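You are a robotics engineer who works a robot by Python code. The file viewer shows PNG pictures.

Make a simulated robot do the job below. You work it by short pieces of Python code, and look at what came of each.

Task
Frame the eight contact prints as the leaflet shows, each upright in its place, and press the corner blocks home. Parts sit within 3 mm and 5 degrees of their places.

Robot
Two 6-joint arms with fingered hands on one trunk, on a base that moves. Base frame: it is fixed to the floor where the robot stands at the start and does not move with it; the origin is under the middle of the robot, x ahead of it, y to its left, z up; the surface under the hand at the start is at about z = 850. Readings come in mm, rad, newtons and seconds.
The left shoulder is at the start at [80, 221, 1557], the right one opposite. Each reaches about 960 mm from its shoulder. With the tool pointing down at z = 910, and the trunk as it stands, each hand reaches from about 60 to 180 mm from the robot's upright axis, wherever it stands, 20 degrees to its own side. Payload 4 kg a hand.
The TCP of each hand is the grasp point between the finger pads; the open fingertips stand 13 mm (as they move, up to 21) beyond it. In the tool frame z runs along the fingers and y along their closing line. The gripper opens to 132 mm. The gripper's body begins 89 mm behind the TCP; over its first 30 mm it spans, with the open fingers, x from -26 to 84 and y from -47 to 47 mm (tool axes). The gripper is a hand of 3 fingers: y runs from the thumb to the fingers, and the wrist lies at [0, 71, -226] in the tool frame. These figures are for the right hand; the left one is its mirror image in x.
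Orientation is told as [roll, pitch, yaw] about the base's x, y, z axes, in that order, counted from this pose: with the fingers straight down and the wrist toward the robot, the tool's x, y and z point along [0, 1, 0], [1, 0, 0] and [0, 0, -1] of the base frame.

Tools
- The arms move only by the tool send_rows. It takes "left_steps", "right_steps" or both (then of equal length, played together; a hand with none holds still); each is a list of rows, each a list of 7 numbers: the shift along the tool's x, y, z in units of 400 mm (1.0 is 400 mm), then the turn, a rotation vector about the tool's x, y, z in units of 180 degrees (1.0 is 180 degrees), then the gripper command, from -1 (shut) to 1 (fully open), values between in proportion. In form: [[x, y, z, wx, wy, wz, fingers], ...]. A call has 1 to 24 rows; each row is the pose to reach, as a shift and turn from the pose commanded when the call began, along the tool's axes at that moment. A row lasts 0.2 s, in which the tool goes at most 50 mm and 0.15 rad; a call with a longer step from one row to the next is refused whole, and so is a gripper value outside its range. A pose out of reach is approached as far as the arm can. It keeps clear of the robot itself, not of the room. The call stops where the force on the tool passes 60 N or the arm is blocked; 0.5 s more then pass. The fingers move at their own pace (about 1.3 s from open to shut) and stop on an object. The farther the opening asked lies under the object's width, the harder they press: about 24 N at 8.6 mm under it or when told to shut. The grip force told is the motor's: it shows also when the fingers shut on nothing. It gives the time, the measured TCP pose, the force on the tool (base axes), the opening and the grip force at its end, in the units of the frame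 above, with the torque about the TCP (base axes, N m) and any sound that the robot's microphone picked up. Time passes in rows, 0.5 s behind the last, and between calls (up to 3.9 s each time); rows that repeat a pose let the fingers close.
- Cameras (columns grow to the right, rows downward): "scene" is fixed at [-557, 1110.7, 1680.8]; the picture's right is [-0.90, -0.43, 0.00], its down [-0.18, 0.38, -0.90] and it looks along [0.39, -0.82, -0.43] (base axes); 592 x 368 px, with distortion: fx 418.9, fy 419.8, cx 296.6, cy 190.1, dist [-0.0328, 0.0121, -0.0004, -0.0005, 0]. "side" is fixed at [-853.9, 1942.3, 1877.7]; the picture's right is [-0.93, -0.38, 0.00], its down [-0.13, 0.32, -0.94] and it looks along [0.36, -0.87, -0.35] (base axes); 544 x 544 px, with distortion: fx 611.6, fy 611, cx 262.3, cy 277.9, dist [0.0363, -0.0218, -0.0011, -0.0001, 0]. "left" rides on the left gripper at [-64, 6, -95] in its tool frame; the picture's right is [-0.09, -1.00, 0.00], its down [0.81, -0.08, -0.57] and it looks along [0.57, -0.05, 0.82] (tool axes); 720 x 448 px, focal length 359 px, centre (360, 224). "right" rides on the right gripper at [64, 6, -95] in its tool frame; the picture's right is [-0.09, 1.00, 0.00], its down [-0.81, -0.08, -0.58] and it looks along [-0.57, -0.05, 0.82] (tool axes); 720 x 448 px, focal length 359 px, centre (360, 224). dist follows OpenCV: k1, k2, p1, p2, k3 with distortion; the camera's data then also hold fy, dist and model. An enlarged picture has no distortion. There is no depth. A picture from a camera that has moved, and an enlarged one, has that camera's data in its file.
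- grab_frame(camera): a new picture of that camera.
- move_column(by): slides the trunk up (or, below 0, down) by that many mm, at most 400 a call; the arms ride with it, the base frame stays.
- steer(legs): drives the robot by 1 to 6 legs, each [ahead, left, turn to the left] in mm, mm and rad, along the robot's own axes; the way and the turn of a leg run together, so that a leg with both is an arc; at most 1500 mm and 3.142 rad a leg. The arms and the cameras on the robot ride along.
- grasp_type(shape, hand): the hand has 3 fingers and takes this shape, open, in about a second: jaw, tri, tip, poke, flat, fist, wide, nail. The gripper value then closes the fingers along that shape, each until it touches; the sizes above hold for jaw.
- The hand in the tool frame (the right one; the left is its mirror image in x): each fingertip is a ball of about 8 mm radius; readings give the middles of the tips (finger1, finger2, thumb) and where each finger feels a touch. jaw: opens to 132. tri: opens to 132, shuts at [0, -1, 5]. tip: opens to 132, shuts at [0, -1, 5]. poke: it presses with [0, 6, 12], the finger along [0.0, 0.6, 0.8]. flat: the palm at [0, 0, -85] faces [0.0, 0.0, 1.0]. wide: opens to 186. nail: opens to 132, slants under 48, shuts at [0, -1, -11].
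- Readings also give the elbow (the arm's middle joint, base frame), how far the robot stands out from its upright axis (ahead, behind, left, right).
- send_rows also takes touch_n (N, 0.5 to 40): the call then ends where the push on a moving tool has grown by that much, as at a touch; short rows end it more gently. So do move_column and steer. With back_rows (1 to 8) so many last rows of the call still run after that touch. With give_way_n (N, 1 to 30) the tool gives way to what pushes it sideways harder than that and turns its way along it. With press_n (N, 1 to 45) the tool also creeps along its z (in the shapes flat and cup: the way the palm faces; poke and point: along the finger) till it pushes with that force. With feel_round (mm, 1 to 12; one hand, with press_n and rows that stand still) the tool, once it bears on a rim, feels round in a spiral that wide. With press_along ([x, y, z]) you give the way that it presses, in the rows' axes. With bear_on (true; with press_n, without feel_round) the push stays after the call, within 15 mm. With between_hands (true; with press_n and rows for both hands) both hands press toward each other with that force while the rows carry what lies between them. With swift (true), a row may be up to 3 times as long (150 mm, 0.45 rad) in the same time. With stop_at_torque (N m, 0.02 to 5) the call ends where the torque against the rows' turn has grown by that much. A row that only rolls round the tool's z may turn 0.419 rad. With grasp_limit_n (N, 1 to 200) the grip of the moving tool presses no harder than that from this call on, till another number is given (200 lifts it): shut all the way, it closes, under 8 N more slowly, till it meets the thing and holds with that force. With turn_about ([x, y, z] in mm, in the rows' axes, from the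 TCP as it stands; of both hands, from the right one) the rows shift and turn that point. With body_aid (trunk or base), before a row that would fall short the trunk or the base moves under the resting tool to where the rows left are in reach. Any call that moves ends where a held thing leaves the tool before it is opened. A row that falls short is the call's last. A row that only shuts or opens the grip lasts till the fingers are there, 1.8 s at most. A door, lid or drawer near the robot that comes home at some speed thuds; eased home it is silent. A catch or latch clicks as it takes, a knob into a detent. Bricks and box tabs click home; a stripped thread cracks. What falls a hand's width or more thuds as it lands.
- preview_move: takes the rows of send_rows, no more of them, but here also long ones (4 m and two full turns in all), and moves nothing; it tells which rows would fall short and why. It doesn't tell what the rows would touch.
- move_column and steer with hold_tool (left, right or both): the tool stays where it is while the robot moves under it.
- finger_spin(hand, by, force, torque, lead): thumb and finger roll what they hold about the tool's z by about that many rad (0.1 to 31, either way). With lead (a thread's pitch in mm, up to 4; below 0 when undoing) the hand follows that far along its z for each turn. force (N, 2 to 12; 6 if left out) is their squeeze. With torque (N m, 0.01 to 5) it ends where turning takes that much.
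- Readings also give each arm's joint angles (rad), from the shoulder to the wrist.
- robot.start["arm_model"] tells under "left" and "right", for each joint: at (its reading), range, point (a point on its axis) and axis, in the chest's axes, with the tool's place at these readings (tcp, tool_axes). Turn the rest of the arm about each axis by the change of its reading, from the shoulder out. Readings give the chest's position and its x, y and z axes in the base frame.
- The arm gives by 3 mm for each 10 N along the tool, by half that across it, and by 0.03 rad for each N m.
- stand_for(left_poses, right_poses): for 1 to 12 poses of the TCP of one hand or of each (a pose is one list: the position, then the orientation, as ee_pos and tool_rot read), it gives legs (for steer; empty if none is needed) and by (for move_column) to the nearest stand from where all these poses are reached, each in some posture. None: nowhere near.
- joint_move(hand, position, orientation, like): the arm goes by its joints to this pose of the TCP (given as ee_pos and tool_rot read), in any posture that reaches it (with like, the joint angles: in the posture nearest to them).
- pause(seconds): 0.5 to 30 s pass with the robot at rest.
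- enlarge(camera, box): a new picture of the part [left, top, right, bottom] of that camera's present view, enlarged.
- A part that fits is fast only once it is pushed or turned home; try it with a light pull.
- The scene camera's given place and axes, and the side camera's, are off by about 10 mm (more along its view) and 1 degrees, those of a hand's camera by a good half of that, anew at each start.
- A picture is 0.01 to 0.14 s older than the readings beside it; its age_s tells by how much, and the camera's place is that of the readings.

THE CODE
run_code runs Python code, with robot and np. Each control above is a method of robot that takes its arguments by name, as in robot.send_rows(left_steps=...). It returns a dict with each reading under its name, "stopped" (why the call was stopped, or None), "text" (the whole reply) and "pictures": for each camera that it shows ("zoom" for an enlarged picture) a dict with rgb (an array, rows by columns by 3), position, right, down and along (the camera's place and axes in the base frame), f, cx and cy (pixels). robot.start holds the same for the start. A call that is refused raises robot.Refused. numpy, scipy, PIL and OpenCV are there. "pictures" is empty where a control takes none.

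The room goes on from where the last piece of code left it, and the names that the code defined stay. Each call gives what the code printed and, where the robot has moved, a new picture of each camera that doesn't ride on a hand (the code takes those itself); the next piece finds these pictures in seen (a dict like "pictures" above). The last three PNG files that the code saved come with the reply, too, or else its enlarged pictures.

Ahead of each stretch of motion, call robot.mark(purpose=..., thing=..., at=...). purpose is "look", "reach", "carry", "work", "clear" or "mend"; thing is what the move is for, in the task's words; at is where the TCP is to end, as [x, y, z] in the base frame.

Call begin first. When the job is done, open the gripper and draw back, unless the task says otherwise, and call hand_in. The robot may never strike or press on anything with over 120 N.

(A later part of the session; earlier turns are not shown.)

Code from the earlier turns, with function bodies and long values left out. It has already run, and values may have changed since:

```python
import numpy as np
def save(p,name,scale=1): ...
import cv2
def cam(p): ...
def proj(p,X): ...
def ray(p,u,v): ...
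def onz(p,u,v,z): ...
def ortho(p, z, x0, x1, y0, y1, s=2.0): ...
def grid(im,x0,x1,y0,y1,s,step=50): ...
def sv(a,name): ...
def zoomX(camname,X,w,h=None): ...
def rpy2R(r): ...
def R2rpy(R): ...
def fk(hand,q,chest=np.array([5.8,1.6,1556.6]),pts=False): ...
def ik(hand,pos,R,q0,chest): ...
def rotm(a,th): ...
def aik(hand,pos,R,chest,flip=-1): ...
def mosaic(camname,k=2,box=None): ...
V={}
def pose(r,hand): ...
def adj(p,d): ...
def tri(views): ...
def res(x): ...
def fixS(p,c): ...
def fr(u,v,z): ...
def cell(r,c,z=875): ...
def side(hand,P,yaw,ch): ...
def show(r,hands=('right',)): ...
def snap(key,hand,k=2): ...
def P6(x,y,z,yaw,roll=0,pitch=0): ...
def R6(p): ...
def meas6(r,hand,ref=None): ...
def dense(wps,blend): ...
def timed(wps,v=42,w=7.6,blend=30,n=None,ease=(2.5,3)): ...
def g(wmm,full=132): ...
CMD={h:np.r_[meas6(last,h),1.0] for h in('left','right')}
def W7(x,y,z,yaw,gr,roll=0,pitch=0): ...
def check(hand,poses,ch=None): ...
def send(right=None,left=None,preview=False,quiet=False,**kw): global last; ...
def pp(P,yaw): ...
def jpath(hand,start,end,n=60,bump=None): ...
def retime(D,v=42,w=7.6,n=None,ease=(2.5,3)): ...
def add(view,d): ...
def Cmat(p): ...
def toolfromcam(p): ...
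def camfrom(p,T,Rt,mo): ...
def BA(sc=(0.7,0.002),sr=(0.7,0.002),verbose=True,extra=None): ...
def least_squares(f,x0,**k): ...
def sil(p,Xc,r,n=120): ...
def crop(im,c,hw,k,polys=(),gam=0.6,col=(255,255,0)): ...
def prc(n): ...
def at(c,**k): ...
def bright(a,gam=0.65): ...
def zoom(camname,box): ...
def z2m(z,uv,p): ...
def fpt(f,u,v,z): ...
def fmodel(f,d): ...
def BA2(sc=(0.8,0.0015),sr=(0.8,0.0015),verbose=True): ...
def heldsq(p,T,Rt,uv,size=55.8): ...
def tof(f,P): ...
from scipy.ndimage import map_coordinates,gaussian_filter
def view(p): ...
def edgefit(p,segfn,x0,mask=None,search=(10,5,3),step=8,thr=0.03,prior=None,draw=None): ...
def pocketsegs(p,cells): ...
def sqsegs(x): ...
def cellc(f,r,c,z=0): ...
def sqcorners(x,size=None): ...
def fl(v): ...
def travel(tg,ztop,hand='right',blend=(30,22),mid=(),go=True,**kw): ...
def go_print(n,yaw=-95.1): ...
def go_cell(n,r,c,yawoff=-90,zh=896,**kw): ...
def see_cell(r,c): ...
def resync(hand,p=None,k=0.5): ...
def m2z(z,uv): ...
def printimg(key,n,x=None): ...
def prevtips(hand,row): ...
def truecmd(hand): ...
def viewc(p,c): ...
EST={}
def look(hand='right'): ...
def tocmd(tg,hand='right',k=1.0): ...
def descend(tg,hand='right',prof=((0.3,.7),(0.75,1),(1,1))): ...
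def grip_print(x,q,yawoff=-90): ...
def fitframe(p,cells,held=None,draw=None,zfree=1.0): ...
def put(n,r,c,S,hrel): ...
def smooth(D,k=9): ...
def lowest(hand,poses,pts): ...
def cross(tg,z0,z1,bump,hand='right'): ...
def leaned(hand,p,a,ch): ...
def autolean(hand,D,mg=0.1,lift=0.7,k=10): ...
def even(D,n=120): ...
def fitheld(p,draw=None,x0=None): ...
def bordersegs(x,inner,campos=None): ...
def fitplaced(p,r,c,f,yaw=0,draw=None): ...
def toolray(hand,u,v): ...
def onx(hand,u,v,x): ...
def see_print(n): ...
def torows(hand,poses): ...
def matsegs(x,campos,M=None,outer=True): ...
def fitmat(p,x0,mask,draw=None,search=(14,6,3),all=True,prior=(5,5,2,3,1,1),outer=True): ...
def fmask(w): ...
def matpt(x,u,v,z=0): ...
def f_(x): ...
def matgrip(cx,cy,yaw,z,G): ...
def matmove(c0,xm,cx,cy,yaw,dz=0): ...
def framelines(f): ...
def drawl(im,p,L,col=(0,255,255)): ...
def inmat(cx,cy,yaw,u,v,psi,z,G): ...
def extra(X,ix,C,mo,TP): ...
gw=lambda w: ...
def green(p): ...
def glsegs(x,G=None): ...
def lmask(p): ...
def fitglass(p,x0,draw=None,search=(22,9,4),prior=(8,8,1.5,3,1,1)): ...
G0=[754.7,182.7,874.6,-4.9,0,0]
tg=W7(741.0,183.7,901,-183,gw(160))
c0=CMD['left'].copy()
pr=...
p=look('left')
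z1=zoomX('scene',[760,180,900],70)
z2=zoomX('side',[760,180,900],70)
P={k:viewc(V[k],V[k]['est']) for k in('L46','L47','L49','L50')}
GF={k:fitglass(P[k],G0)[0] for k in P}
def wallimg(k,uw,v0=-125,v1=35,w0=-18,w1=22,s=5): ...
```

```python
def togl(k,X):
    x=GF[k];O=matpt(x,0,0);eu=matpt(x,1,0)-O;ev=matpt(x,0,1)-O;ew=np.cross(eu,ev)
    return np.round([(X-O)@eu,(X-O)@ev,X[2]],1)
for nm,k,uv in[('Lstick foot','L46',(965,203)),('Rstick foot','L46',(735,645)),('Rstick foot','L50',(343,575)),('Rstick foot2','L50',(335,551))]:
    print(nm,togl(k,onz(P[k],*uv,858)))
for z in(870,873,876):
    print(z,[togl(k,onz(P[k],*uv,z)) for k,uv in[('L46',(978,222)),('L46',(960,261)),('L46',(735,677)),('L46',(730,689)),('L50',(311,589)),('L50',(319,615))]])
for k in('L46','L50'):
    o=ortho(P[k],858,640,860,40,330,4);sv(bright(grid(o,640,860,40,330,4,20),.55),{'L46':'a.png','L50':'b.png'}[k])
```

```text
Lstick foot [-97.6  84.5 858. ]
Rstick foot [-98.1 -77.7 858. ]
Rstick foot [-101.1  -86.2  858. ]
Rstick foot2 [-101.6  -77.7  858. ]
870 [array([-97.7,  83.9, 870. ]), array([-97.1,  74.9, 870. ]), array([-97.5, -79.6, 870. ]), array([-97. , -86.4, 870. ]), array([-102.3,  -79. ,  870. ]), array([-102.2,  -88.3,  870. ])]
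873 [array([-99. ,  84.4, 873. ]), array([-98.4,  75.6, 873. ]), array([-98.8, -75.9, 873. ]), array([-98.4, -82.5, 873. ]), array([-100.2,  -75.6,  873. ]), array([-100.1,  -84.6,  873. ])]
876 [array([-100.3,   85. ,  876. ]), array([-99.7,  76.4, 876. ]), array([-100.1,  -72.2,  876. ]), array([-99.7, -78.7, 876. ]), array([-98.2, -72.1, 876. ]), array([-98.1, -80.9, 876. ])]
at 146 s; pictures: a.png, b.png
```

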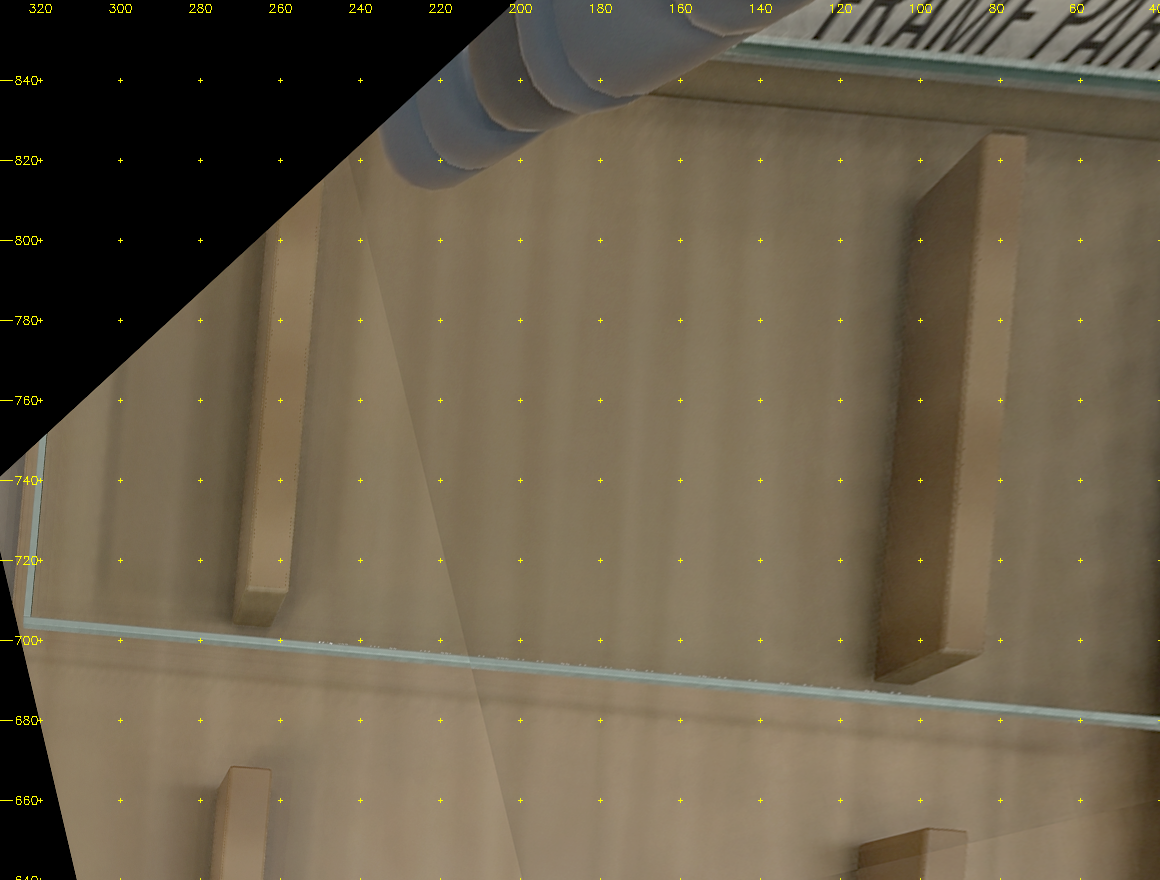

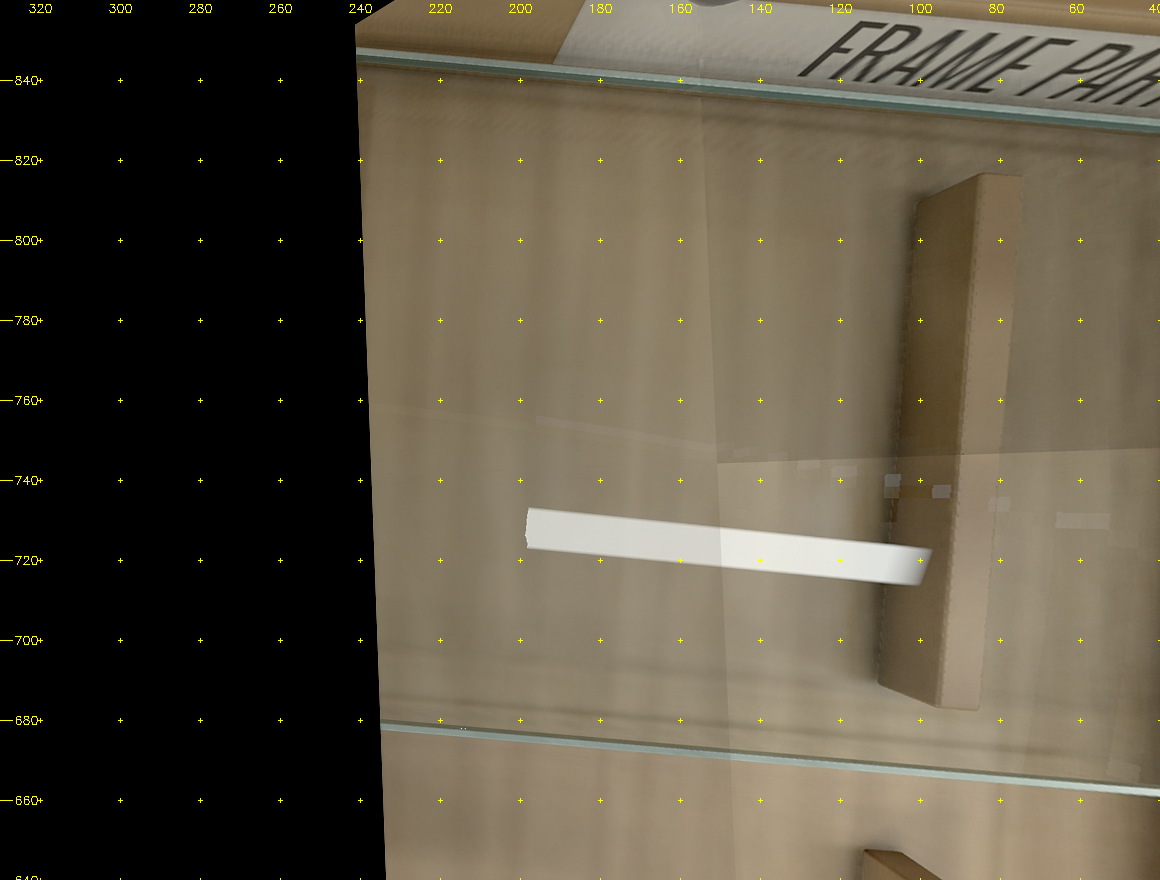

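```python
robot.mark(purpose="mend",thing="glass",at=[697,186,879])
c0=CMD['left'].copy()
tg=at(c0,x=722.0,y=183.8,z=880.8)
pr=[at(c0,x=736,z=899.5),at(c0,x=729,z=894),at(tg,x=724,z=886.5),at(tg,z=882.3),tg]
print(check('left',pr))
r=send(left=pr,quiet=True)
eu=np.array([np.cos(np.radians(-5)),np.sin(np.radians(-5))])
c0=CMD['left'].copy()
ds=[0,0,0,0,1,3,6,9.5,13,16.5,20,22.5,24,24.5]
pr=[at(c0,x=c0[0]-d*eu[0],y=c0[1]-d*eu[1]) for d in ds]
r=send(left=pr,press_n=6)
print(r['text'])
truecmd('left')
p=look('left');save(p,'a.png')
```

```text
0.04/1.23 0.04/1.25 0.04/1.26 0.04/1.27 0.05/1.26
left meas-cmd [ 0.7  -1.4  -1.3  -0.11 -0.06  0.1 ]
left meas-cmd [ 1.31 -1.34 -5.   -0.11  1.2   0.04]
t 150.6 stopped None chest [9.9, 100.7, 1331.5] base [4.5, 98.2, 0.002]
  left [698.9, 184.6, 875.8] [ -0.11   1.2  177.04] F [2.8, 0.1, 6.6] M [-0.01, -0.62, -0.06] w 160.6 gf 0.1
   tips [[-12.1, 88.3, -3.9], [10.9, 88.7, -3.9], [0.8, -88.3, -4.4]] q [-0.243, 0.508, 0.0, 1.401, -0.136, -1.199, -2.946]
  * left_touch [None, None, [-0.5, -87.5, 2.6]]
  * left joints allow a turn about the tool's z of [0.0, -2.269]
time: 150.6
left_ee_pos: [698.9, 184.6, 875.8]
left_tool_rot: [-0.002, 0.021, 3.09]
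left_contact_force: [2.8, 0.1, 6.6]
left_wrist_torque: [-0.01, -0.62, -0.06]
left_gripper_width: 160.6
left_grip_force: 0.1
left_shape: wide
left_fingertips: [[-12.1, 88.3, -3.9], [10.9, 88.7, -3.9], [0.8, -88.3, -4.4]]
left_touch: [-, -, [-0.5, -87.5, 2.6]]
left_joint angles: [-0.243, 0.508, 0.0, 1.401, -0.136, -1.199, -2.946]
left_elbow: [296.3, 271.5, 1023.7]
right_ee_pos: [308.5, -546.5, 934.8]
right_tool_rot: [-0.003, 0.002, 2.935]
right_contact_force: [0.0, -1.0, -0.5]
right_wrist_torque: [0.02, 0.02, 0.0]
right_gripper_width: 77.0
right_grip_force: 0.1
right_shape: jaw
right_fingertips: [[11.3, 46.4, 4.0], [-12.3, 47.1, 5.3], [0.3, -48.0, 3.9]]
right_joint angles: [1.22, 0.288, 0.0, 1.936, 0.593, -1.765, 2.386]
right_elbow: [137.1, -252.5, 986.7]
left joints allow a turn about the tool's z of: [0.0, -2.269]
trunk travel left (down, up): [-585.0, 255.0]
robot x, y, heading: [4.5, 98.2, 0.002]
stands out: [792.0, 290.0, 306.0, 736.0]
chest position: [9.9, 100.7, 1331.5]
chest axes: [[1.0, -0.0002, -0.0017], [0.0002, 1.0, 0.0015], [0.0017, -0.0015, 1.0]]
truecmd [ 697.27  186.04  870.95   -0.     -0.02 -182.99] was [ 697.59  185.94  880.8     0.      0.   -183.  ] rms 0.23
L51 read-cmd [ 1.6 -1.4  4.8] [  0.8 -21.4   0.6] cam-cmd [0.3 1.1 4. ] [  0.1 -22.    3.7]
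at 151 s; pictures: scene, side, a.png
```

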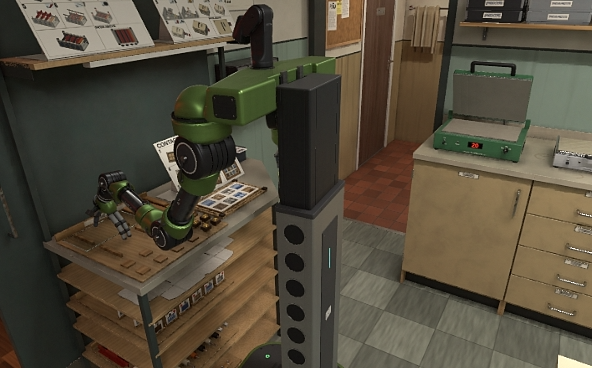

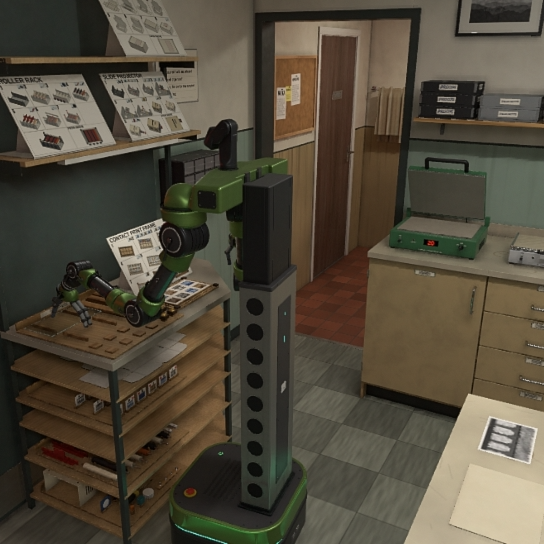

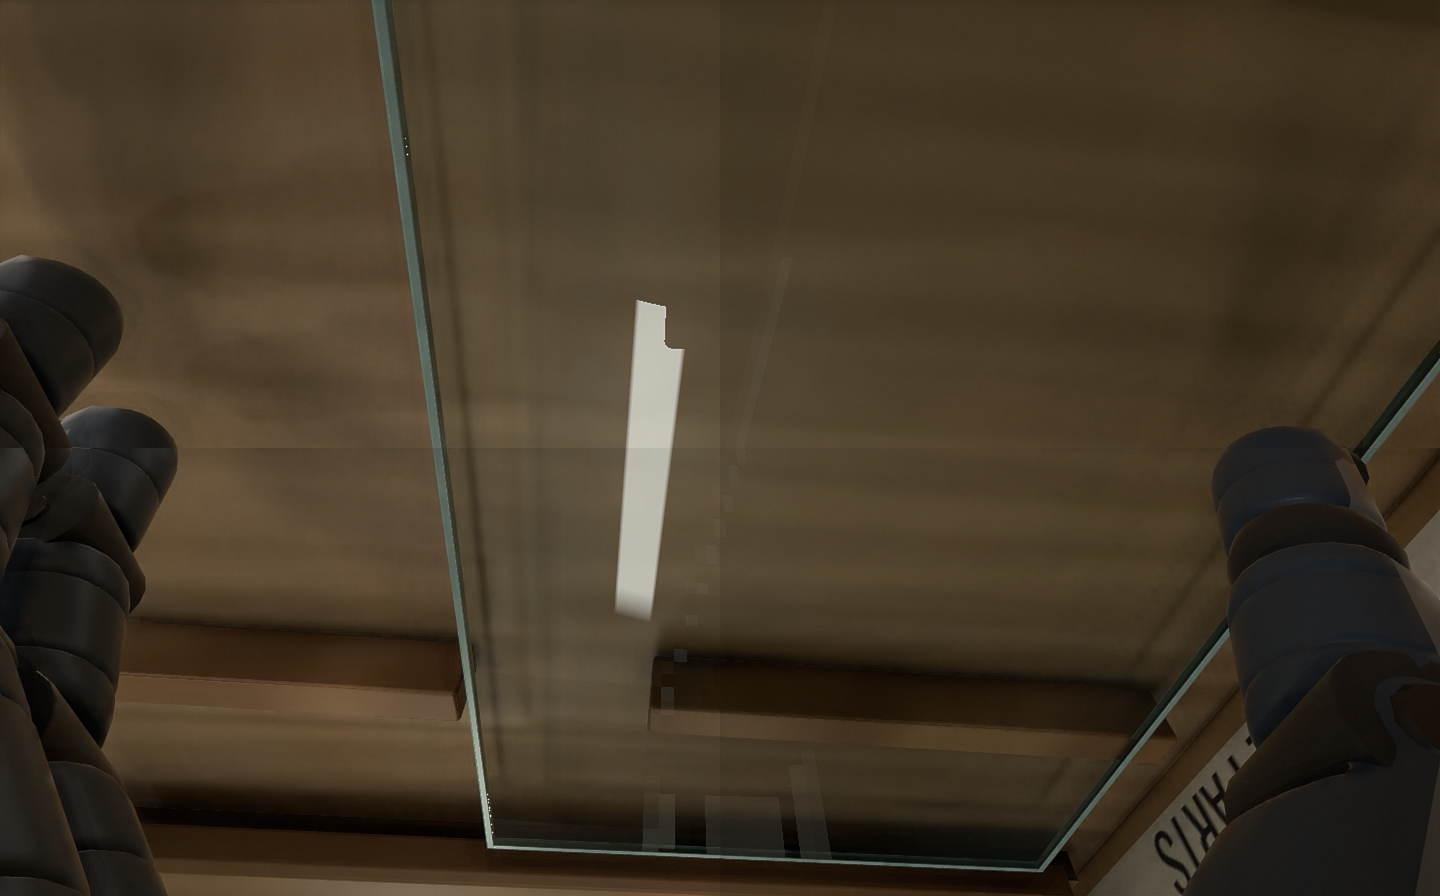

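```python
d=np.asarray(p['rgb']).astype(np.uint8).copy()
G1,info=fitglass(p,[731.5,184.5,875.5,-5,0,0],d);print(np.round(G1,2),info)
sv(d,'a.png')
# thickness of the glass from the edge band seen on the right end
for k,pp,x in[('L51',p,G1),('L50',P['L50'],GF['L50']),('L46',P['L46'],GF['L46'])]:
    O=matpt(x,0,0);eu=matpt(x,1,0)-O;ev=matpt(x,0,1)-O;ew=np.cross(eu,ev)
    ws=np.arange(-8,5,.25)
    pr_=np.mean([[map_coordinates(np.asarray(pp['rgb'])[...,2].astype(float),proj(pp,O+u*eu-134.3*ev+w*ew)[0][::-1,None],order=1)[0] for w in ws] for u in np.arange(-50,0,3)],0)
    print(k,dict(zip(ws.tolist(),np.round(pr_).astype(int).tolist())))
```

```text
[730.35 184.16 874.83  -4.81   0.15   0.32] (113, 0.14, 1.0)
L51 {-8.0: 19, -7.75: 19, -7.5: 19, -7.25: 19, -7.0: 20, -6.75: 21, -6.5: 21, -6.25: 21, -6.0: 22, -5.75: 22, -5.5: 22, -5.25: 22, -5.0: 22, -4.75: 21, -4.5: 21, -4.25: 21, -4.0: 21, -3.75: 21, -3.5: 21, -3.25: 21, -3.0: 33, -2.75: 38, -2.5: 36, -2.25: 31, -2.0: 26, -1.75: 24, -1.5: 22, -1.25: 29, -1.0: 75, -0.75: 115, -0.5: 118, -0.25: 79, 0.0: 24, 0.25: 10, 0.5: 10, 0.75: 8, 1.0: 8, 1.25: 8, 1.5: 9, 1.75: 7, 2.0: 7, 2.25: 7, 2.5: 7, 2.75: 7, 3.0: 7, 3.25: 7, 3.5: 8, 3.75: 9, 4.0: 11, 4.25: 11, 4.5: 11, 4.75: 13}
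L50 {-8.0: 15, -7.75: 14, -7.5: 14, -7.25: 13, -7.0: 13, -6.75: 12, -6.5: 12, -6.25: 11, -6.0: 10, -5.75: 10, -5.5: 9, -5.25: 9, -5.0: 9, -4.75: 9, -4.5: 9, -4.25: 9, -4.0: 9, -3.75: 10, -3.5: 16, -3.25: 30, -3.0: 38, -2.75: 36, -2.5: 34, -2.25: 27, -2.0: 21, -1.75: 17, -1.5: 36, -1.25: 92, -1.0: 145, -0.75: 151, -0.5: 143, -0.25: 86, 0.0: 31, 0.25: 15, 0.5: 15, 0.75: 15, 1.0: 14, 1.25: 13, 1.5: 13, 1.75: 14, 2.0: 14, 2.25: 13, 2.5: 12, 2.75: 12, 3.0: 12, 3.25: 12, 3.5: 13, 3.75: 12, 4.0: 12, 4.25: 13, 4.5: 15, 4.75: 15}
L46 {-8.0: 6, -7.75: 6, -7.5: 6, -7.25: 6, -7.0: 6, -6.75: 6, -6.5: 6, -6.25: 6, -6.0: 6, -5.75: 6, -5.5: 6, -5.25: 6, -5.0: 6, -4.75: 6, -4.5: 6, -4.25: 6, -4.0: 6, -3.75: 9, -3.5: 18, -3.25: 24, -3.0: 24, -2.75: 22, -2.5: 17, -2.25: 12, -2.0: 15, -1.75: 31, -1.5: 62, -1.25: 92, -1.0: 103, -0.75: 96, -0.5: 67, -0.25: 32, 0.0: 11, 0.25: 3, 0.5: 4, 0.75: 4, 1.0: 3, 1.25: 3, 1.5: 4, 1.75: 4, 2.0: 3, 2.25: 3, 2.5: 3, 2.75: 3, 3.0: 3, 3.25: 3, 3.5: 3, 3.75: 3, 4.0: 5, 4.25: 6, 4.5: 5, 4.75: 5}
at 151 s; pictures: a.png
```

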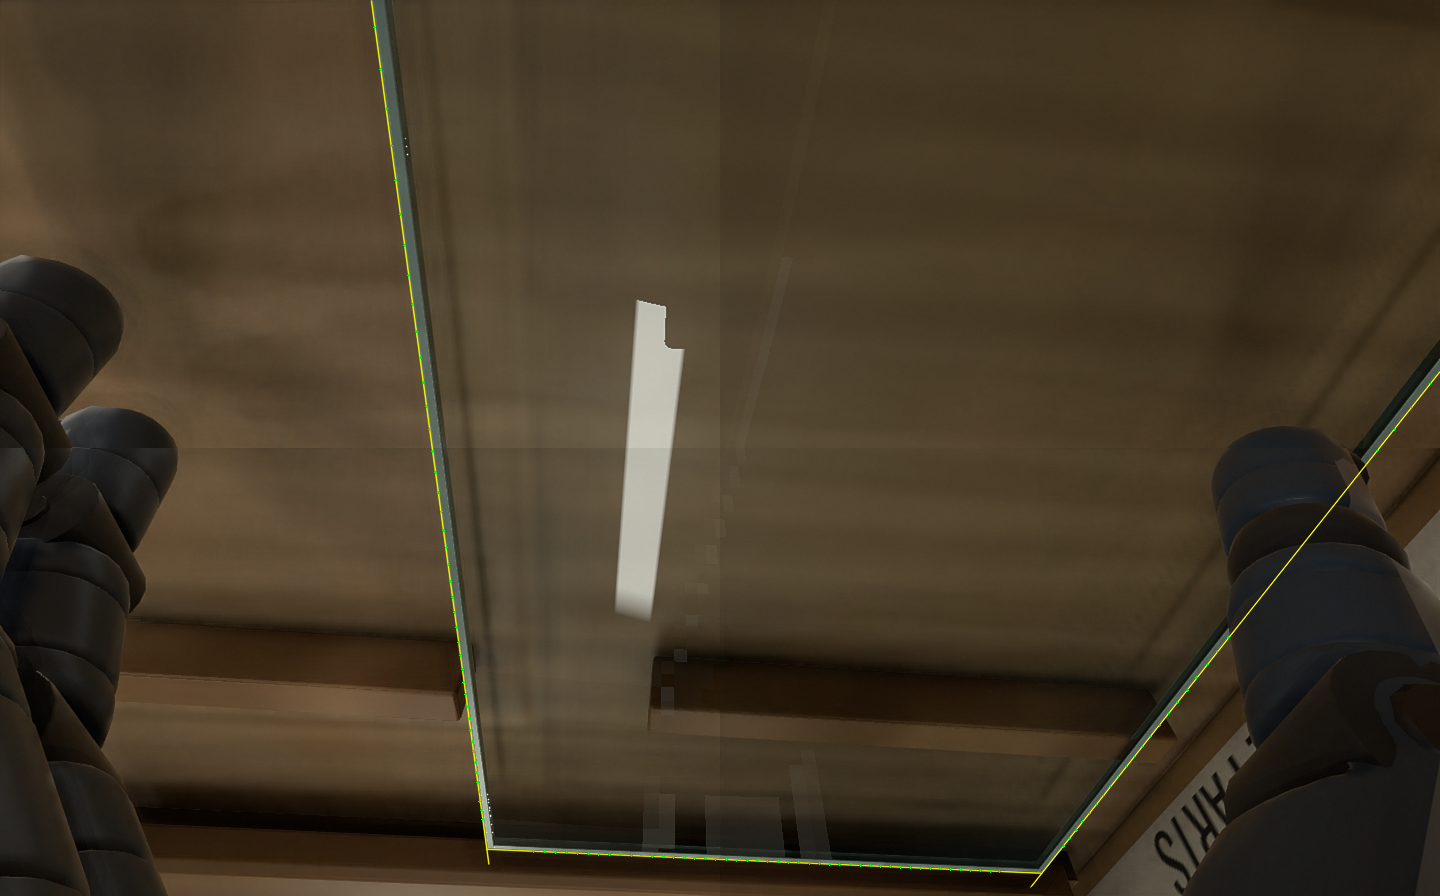

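```python
robot.mark(purpose="reach",thing="glass",at=[730.4,184.2,873.5])
c0=CMD['left'].copy()
tg=W7(730.2,184.0,874.0,-183,gw(155))
pr=[at(c0,z=877.5),at(c0,z=882.5,x=699),at(c0,z=885,x=707,y=185.3),at(tg,z=885.5,x=719,y=184.6,g=gw(160)),at(tg,z=885,x=728,g=gw(156)),at(tg,z=882),at(tg,z=877),tg]
print(check('left',pr))
r=send(left=pr)
p=look('left');d=np.asarray(p['rgb']).astype(np.uint8).copy()
G1,info=fitglass(p,G1,d);print(np.round(G1,2),info,np.round(EST['left'],2))
sv(d,'a.png')
z2=zoomX('side',[740,180,890],60);save(z2,'c.png')
```

```text
0.05/1.37 0.05/1.37 0.05/1.34 0.04/1.28 0.04/1.24 0.05/1.22 0.05/1.21 0.05/1.2
left meas-cmd [ 2.    0.6   0.7  -0.17 -0.06  0.16]
t 152.6 stopped None chest [11.3, 100.0, 1331.7] base [4.5, 98.2, 0.002]
  left [732.2, 184.6, 874.7] [ -0.17  -0.06 177.16] F [0.7, 0.8, -0.9] M [-0.02, -0.01, 0.02] w 153.1 gf 0.0
   tips [[-11.7, 86.0, -2.0], [12.2, 84.7, -2.1], [0.2, -86.7, -3.1]] q [-0.232, 0.614, 0.0, 1.225, -0.129, -1.152, -2.951]
  * left joints allow a turn about the tool's z of [0.0, -1.571]
L52 read-cmd [2.  0.6 0.7] [3.  0.8 2.8] cam-cmd [ 1.1  1.1 -0.9] [2.8 3.1 3.1]
[728.5  185.04 875.09  -4.62   0.15   0.1 ] (124, 0.14, 1.0) [ 731.57  184.79  873.92   -0.14   -0.11 -182.85    0.67]
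at 153 s; pictures: scene, side, a.png, c.png
```

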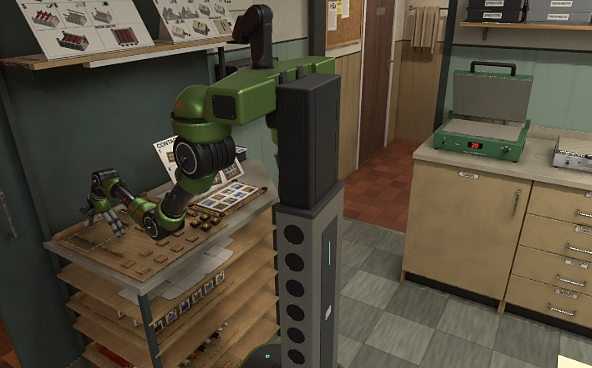

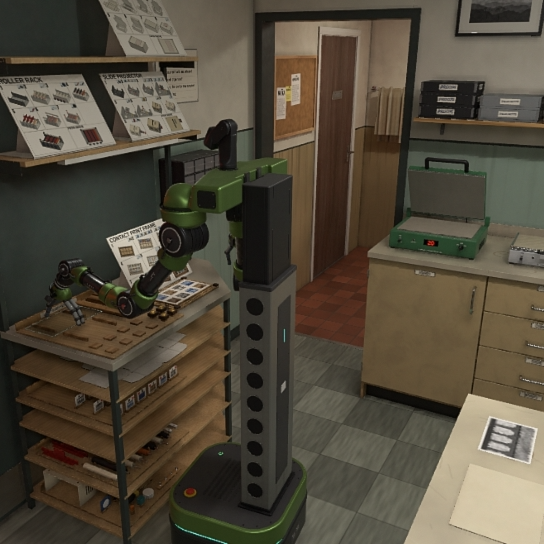

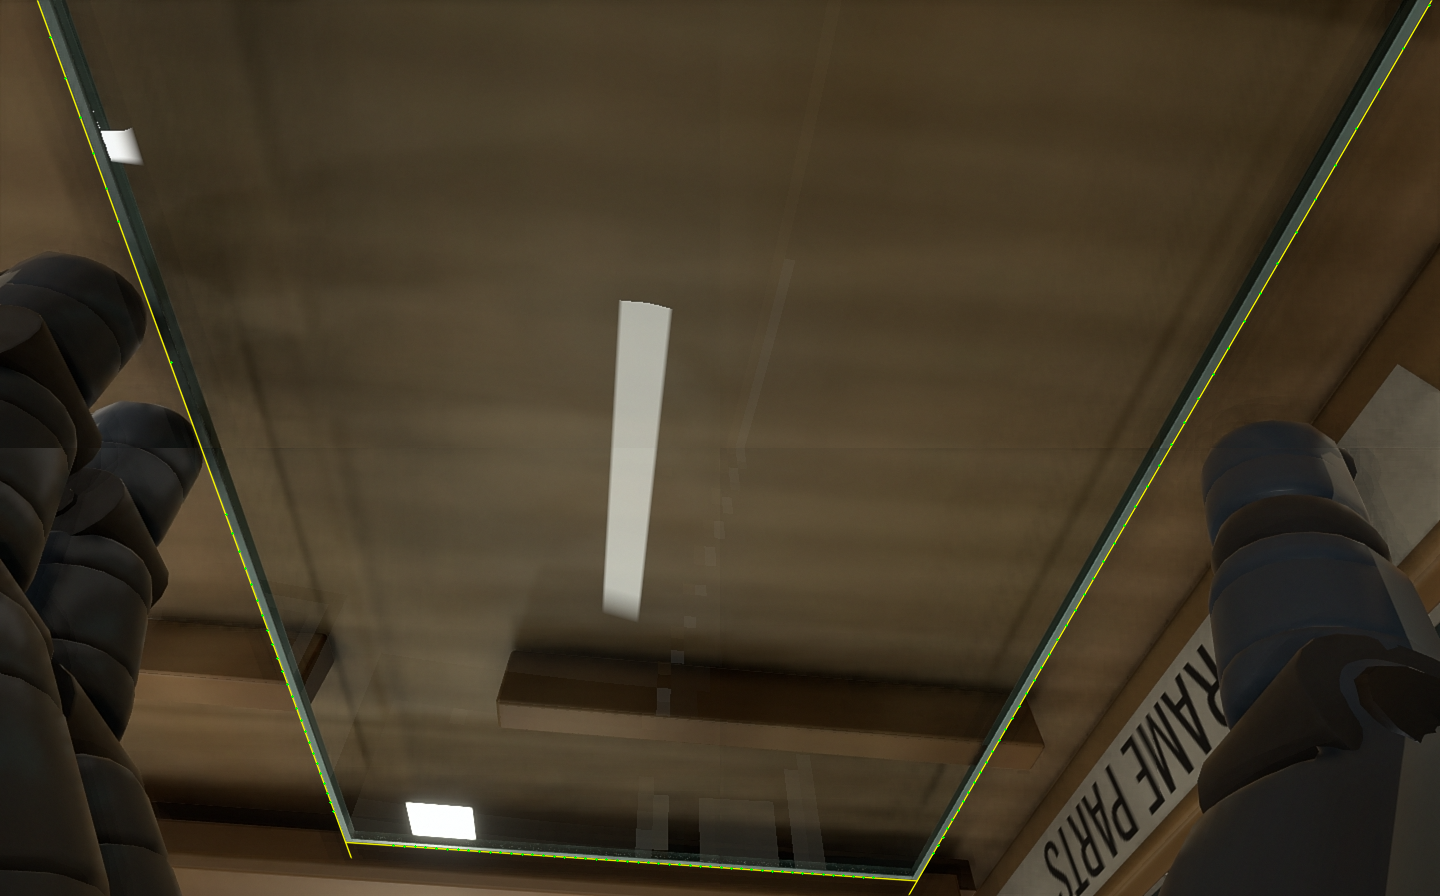

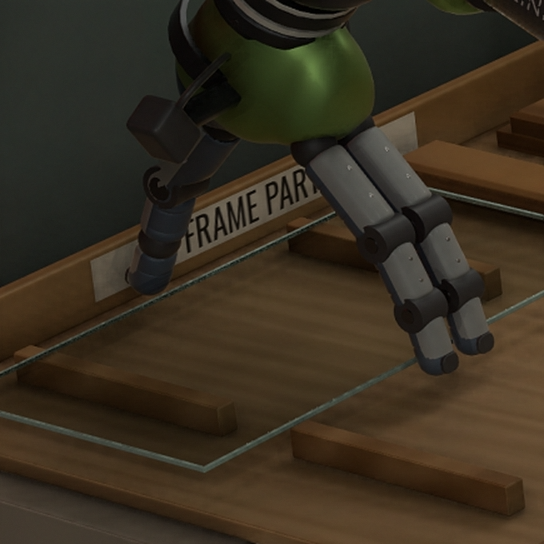

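```python
c0=CMD['left'].copy()
tg=at(c0,x=728.0,z=872.2)
r=send(left=[at(tg,g=gw(150)),at(tg,g=gw(130))],grasp_limit_n=12)
def glrel(p,x):
    T,Rt=p['Tt'],p['Rtt']
    O=matpt(x,0,0);eu=matpt(x,1,0)-O;ev=matpt(x,0,1)-O
    o=Rt.T@(O-T);a=Rt.T@eu;b=Rt.T@ev
    print('glass in tool: centre',np.round(o,2),'u axis',np.round(a,4),'v axis',np.round(b,4));return o,a,b
p=look('left');d=np.asarray(p['rgb']).astype(np.uint8).copy()
G1,info=fitglass(p,G1,d);print(np.round(G1,2),info,np.round(EST['left'],2));glrel(p,G1)
sv(d,'a.png')
```

```text
left meas-cmd [ 1.8  -0.9   0.4  -0.17  0.    0.1 ]
t 153.7 stopped None chest [11.3, 99.9, 1331.7] base [4.5, 98.2, 0.002]
  left [729.8, 183.1, 872.6] [ -0.17   0.   177.1 ] F [1.5, -1.0, 1.4] M [-0.02, -0.14, 0.02] w 147.6 gf 11.8
   tips [[-11.8, 81.5, 1.1], [12.2, 82.2, -0.1], [0.0, -79.4, 0.8]] q [-0.232, 0.606, 0.0, 1.236, -0.131, -1.152, -2.95]
  * left_touch [[-11.7, 75.4, -1.2], [11.2, 76.2, -1.2], [-0.1, -72.0, -1.6]]
  * left joints allow a turn about the tool's z of [0.0, -1.745]
L53 read-cmd [ 1.8 -0.9  0.4] [ 3.  -0.2  1.8] cam-cmd [ 2.4 -0.3  1.5] [ 1.4 -2.4  3. ]
[727.95 184.12 874.89  -4.53   0.13   0.17] (116, 0.14, 1.0) [ 729.87  183.47  873.06   -0.12    0.06 -182.88    0.4 ]
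glass in tool: centre [-0.56  1.95 -1.83] u axis [ 0.0289 -0.9996  0.0039] v axis [-0.9996 -0.0289 -0.0003]
at 154 s; pictures: scene, side, a.png
```

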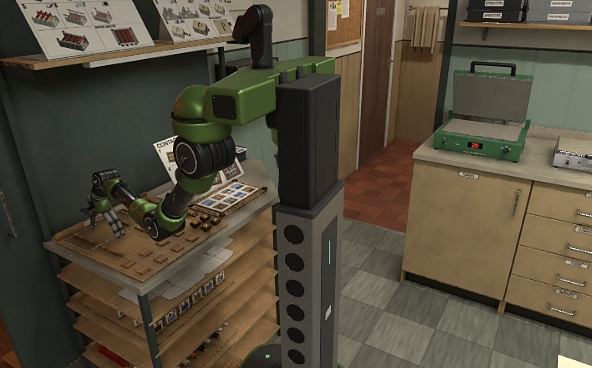

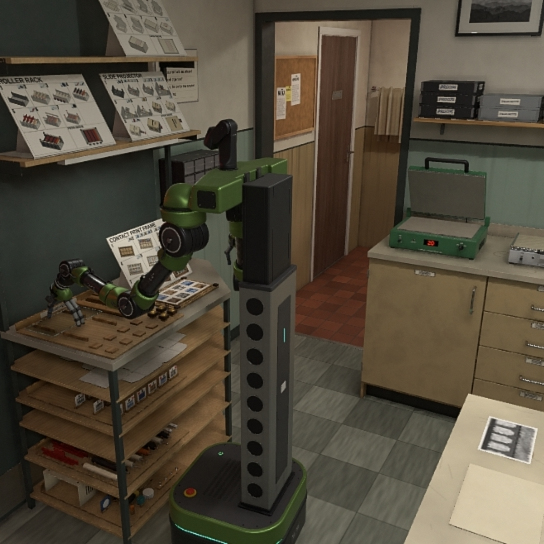

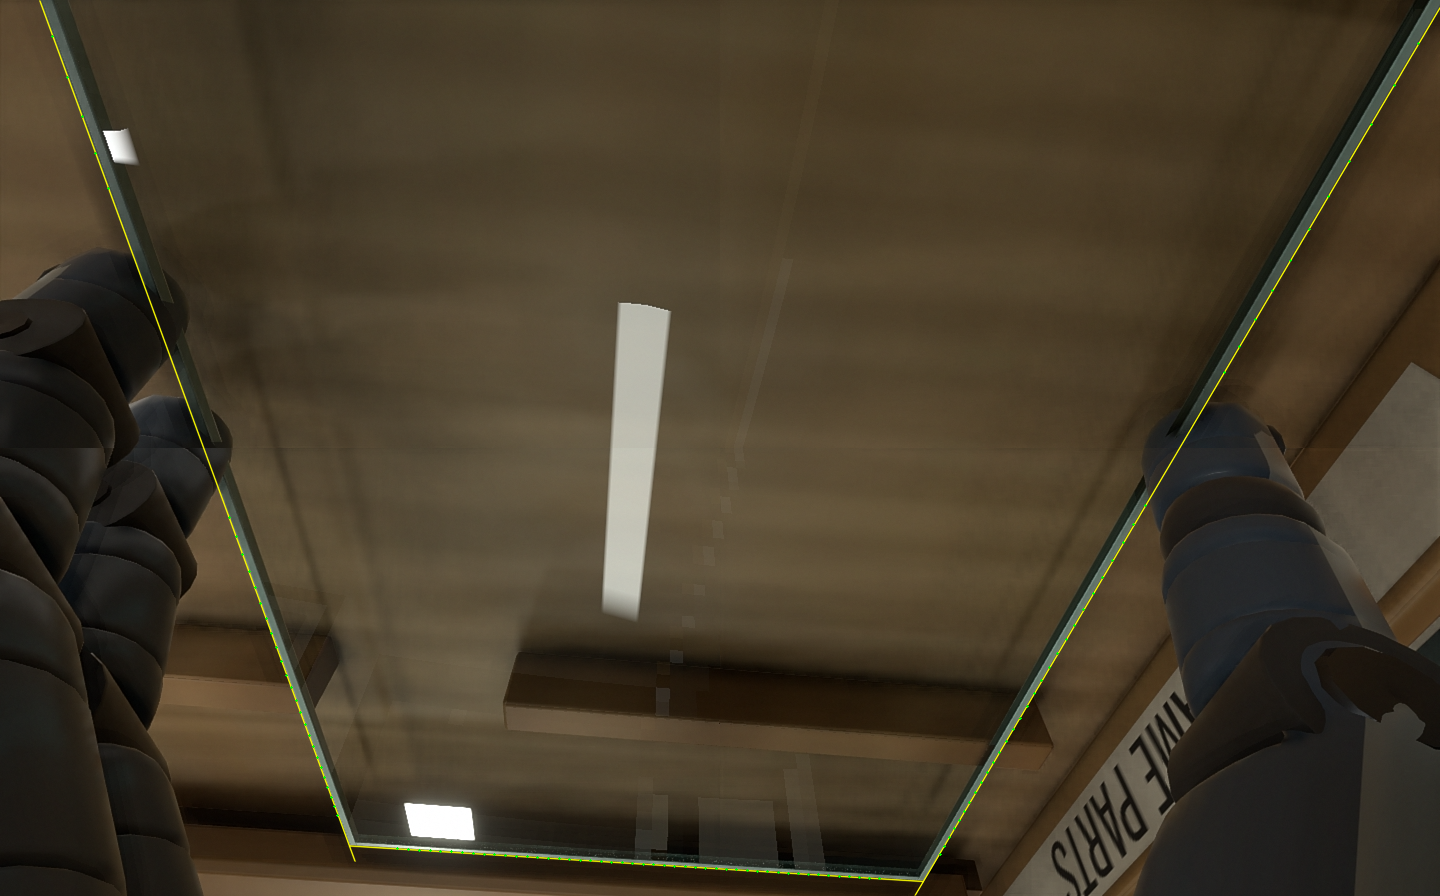

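```python
robot.mark(purpose="carry",thing="glass",at=[467,-278,882])
c0=CMD['left'].copy()
r=send(left=[at(c0,z=c0[2]+d_) for d_ in(1.5,4,7,9,10)])
p=look('left');d=np.asarray(p['rgb']).astype(np.uint8).copy()
x0=G1.copy();x0[2]+=9
G2,info=fitglass(p,x0,d);print(np.round(G2,2),info,np.round(EST['left'],2));glrel(p,G2)
sv(d,'a.png')
```

```text
left meas-cmd [ 1.1  -0.2   2.6  -0.11  0.97  0.04]
t 155.3 stopped None chest [9.0, 99.4, 1333.1] base [4.4, 98.2, 0.002]
  left [729.1, 183.8, 884.8] [ -0.11   0.97 177.04] F [-2.2, 0.1, 6.7] M [-0.05, -0.61, -0.02] w 129.2 gf 5.2
   tips [[-12.1, 70.7, 5.9], [12.5, 71.5, 6.1], [-0.6, -69.4, 5.9]] q [-0.232, 0.602, 0.0, 1.274, -0.131, -1.171, -2.953]
  * left_touch [[-10.9, 64.6, 4.6], [11.7, 65.4, 3.5], [0.1, -70.5, 12.1]]
  * left joints allow a turn about the tool's z of [0.0, -1.745]
L54 read-cmd [ 1.1 -0.2  2.6] [  1.1 -17.1   0.8] cam-cmd [0.  0.  4.6] [  1.4 -17.2   3.8]
[731.92 190.71 883.67  -3.58   1.04   2.31] (82, 0.13, 1.0) [ 728.5   183.92  885.43   -0.11    0.88 -182.88    0.4 ]
glass in tool: centre [-6.95 -3.04  1.81] u axis [ 0.0123 -0.9984  0.0557] v axis [-0.9998 -0.0132 -0.016 ]
at 155 s; pictures: scene, side, a.png
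```

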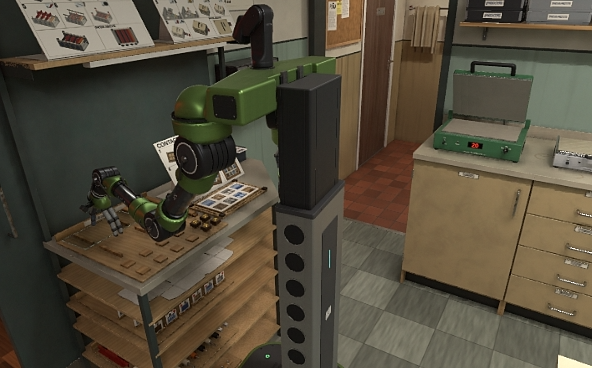

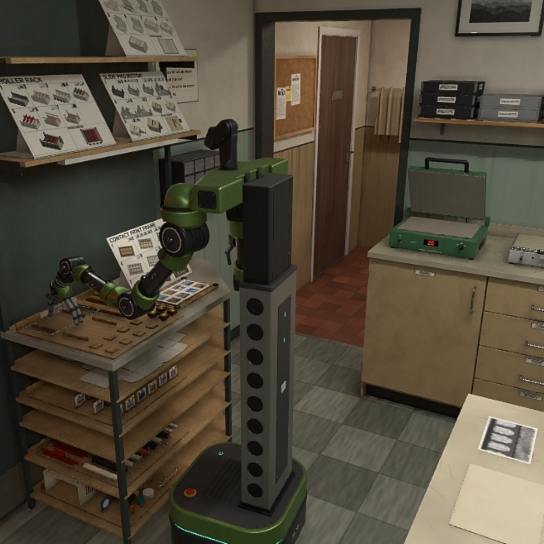

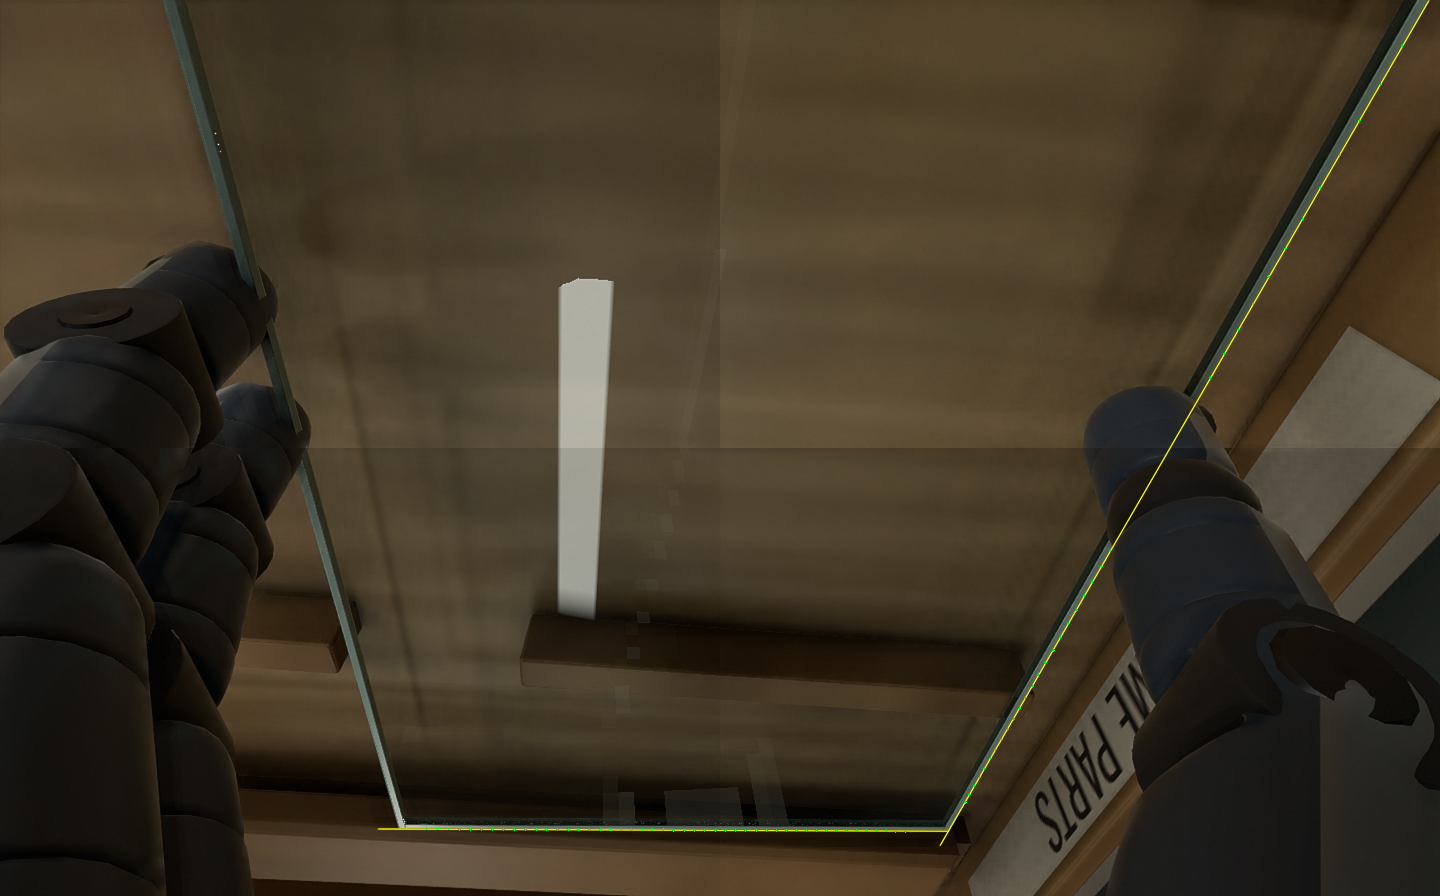

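```python
r=robot.pause(seconds=1.0);last=r;show(r,['left'])
p=look('left');d=np.asarray(p['rgb']).astype(np.uint8).copy()
G2,info=fitglass(p,[738,185,877,-3.6,0,2],d);print(np.round(G2,2),info,np.round(EST['left'],2));glrel(p,G2)
p54=viewc(V['L54'],V['L54']['est']);G3,info=fitglass(p54,G2);print(np.round(G3,2),info);glrel(p54,G3)
sv(d,'a.png')
# finger side views: project onto the closing plane
def sideplane(pc,T,Rt,xp=0,s=4):
    ys=np.arange(-115,115,1/s);zs=np.arange(-100,25,1/s);Y,Z=np.meshgrid(ys,zs)
    X=T+(Rt@np.stack([np.full(Y.size,xp),Y.ravel(),Z.ravel()])).T
    uv=proj(pc,X).reshape(Y.shape+(2,)).astype(np.float32)
    return cv2.remap(np.asarray(pc['rgb']).astype(np.uint8),uv[...,0],uv[...,1],cv2.INTER_CUBIC)
zc=zoomX('side',[740,180,910],70);A=sideplane(zc,p['Tt'],p['Rtt'])
B=sideplane(z2,V['L52']['est'][:3],R6(V['L52']['est']))
sv(bright(np.vstack([A,B]),.55),'b.png')
p53=viewc(V['L53'],V['L53']['est'])
sv(bright(np.vstack([sideplane(p,p['Tt'],p['Rtt']),sideplane(p53,p53['Tt'],p53['Rtt'])]),.5),'c.png')
```

```text
t 156.3 stopped None chest [8.8, 99.4, 1333.0] base [4.5, 98.2, 0.002]
  left [728.3, 183.5, 885.2] [ -0.17   0.8  177.1 ] F [-2.0, 0.6, 6.3] M [0.0, -0.42, -0.01] w 130.0 gf 0.2
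   tips [[-11.5, 72.3, 6.0], [12.5, 71.5, 6.1], [-0.3, -72.6, 5.0]] q [-0.232, 0.602, 0.0, 1.272, -0.131, -1.173, -2.953]
  * left_mean force [-1.47, 0.04, 6.02]
  * left_touch [None, None, [0.5, -73.2, 10.9]]
  * right_mean force [0.1, -0.21, 0.01]
L55 read-cmd [ 0.3 -0.5  3. ] [  2.3 -14.1   1.8] cam-cmd [-1.2  1.   0.9] [  2.1 -15.3   4.3]
[738.33 184.4  874.26  -4.16   0.13   0.12] (113, 0.18, 0.99) [ 727.58  184.22  883.96   -0.15    0.75 -182.84    0.4 ]
glass in tool: centre [ -0.68 -10.6    9.84] u axis [ 0.023  -0.9996  0.0151] v axis [-0.9997 -0.023   0.0007]
[738.54 179.   875.4   -4.46   0.04   2.78] (84, 0.09, 1.0)
glass in tool: centre [  4.43 -10.12  10.18] u axis [ 0.0276 -0.9976  0.0637] v axis [-0.9996 -0.0276  0.0016]
at 157 s; pictures: scene, side, a.png, b.png, c.png
```

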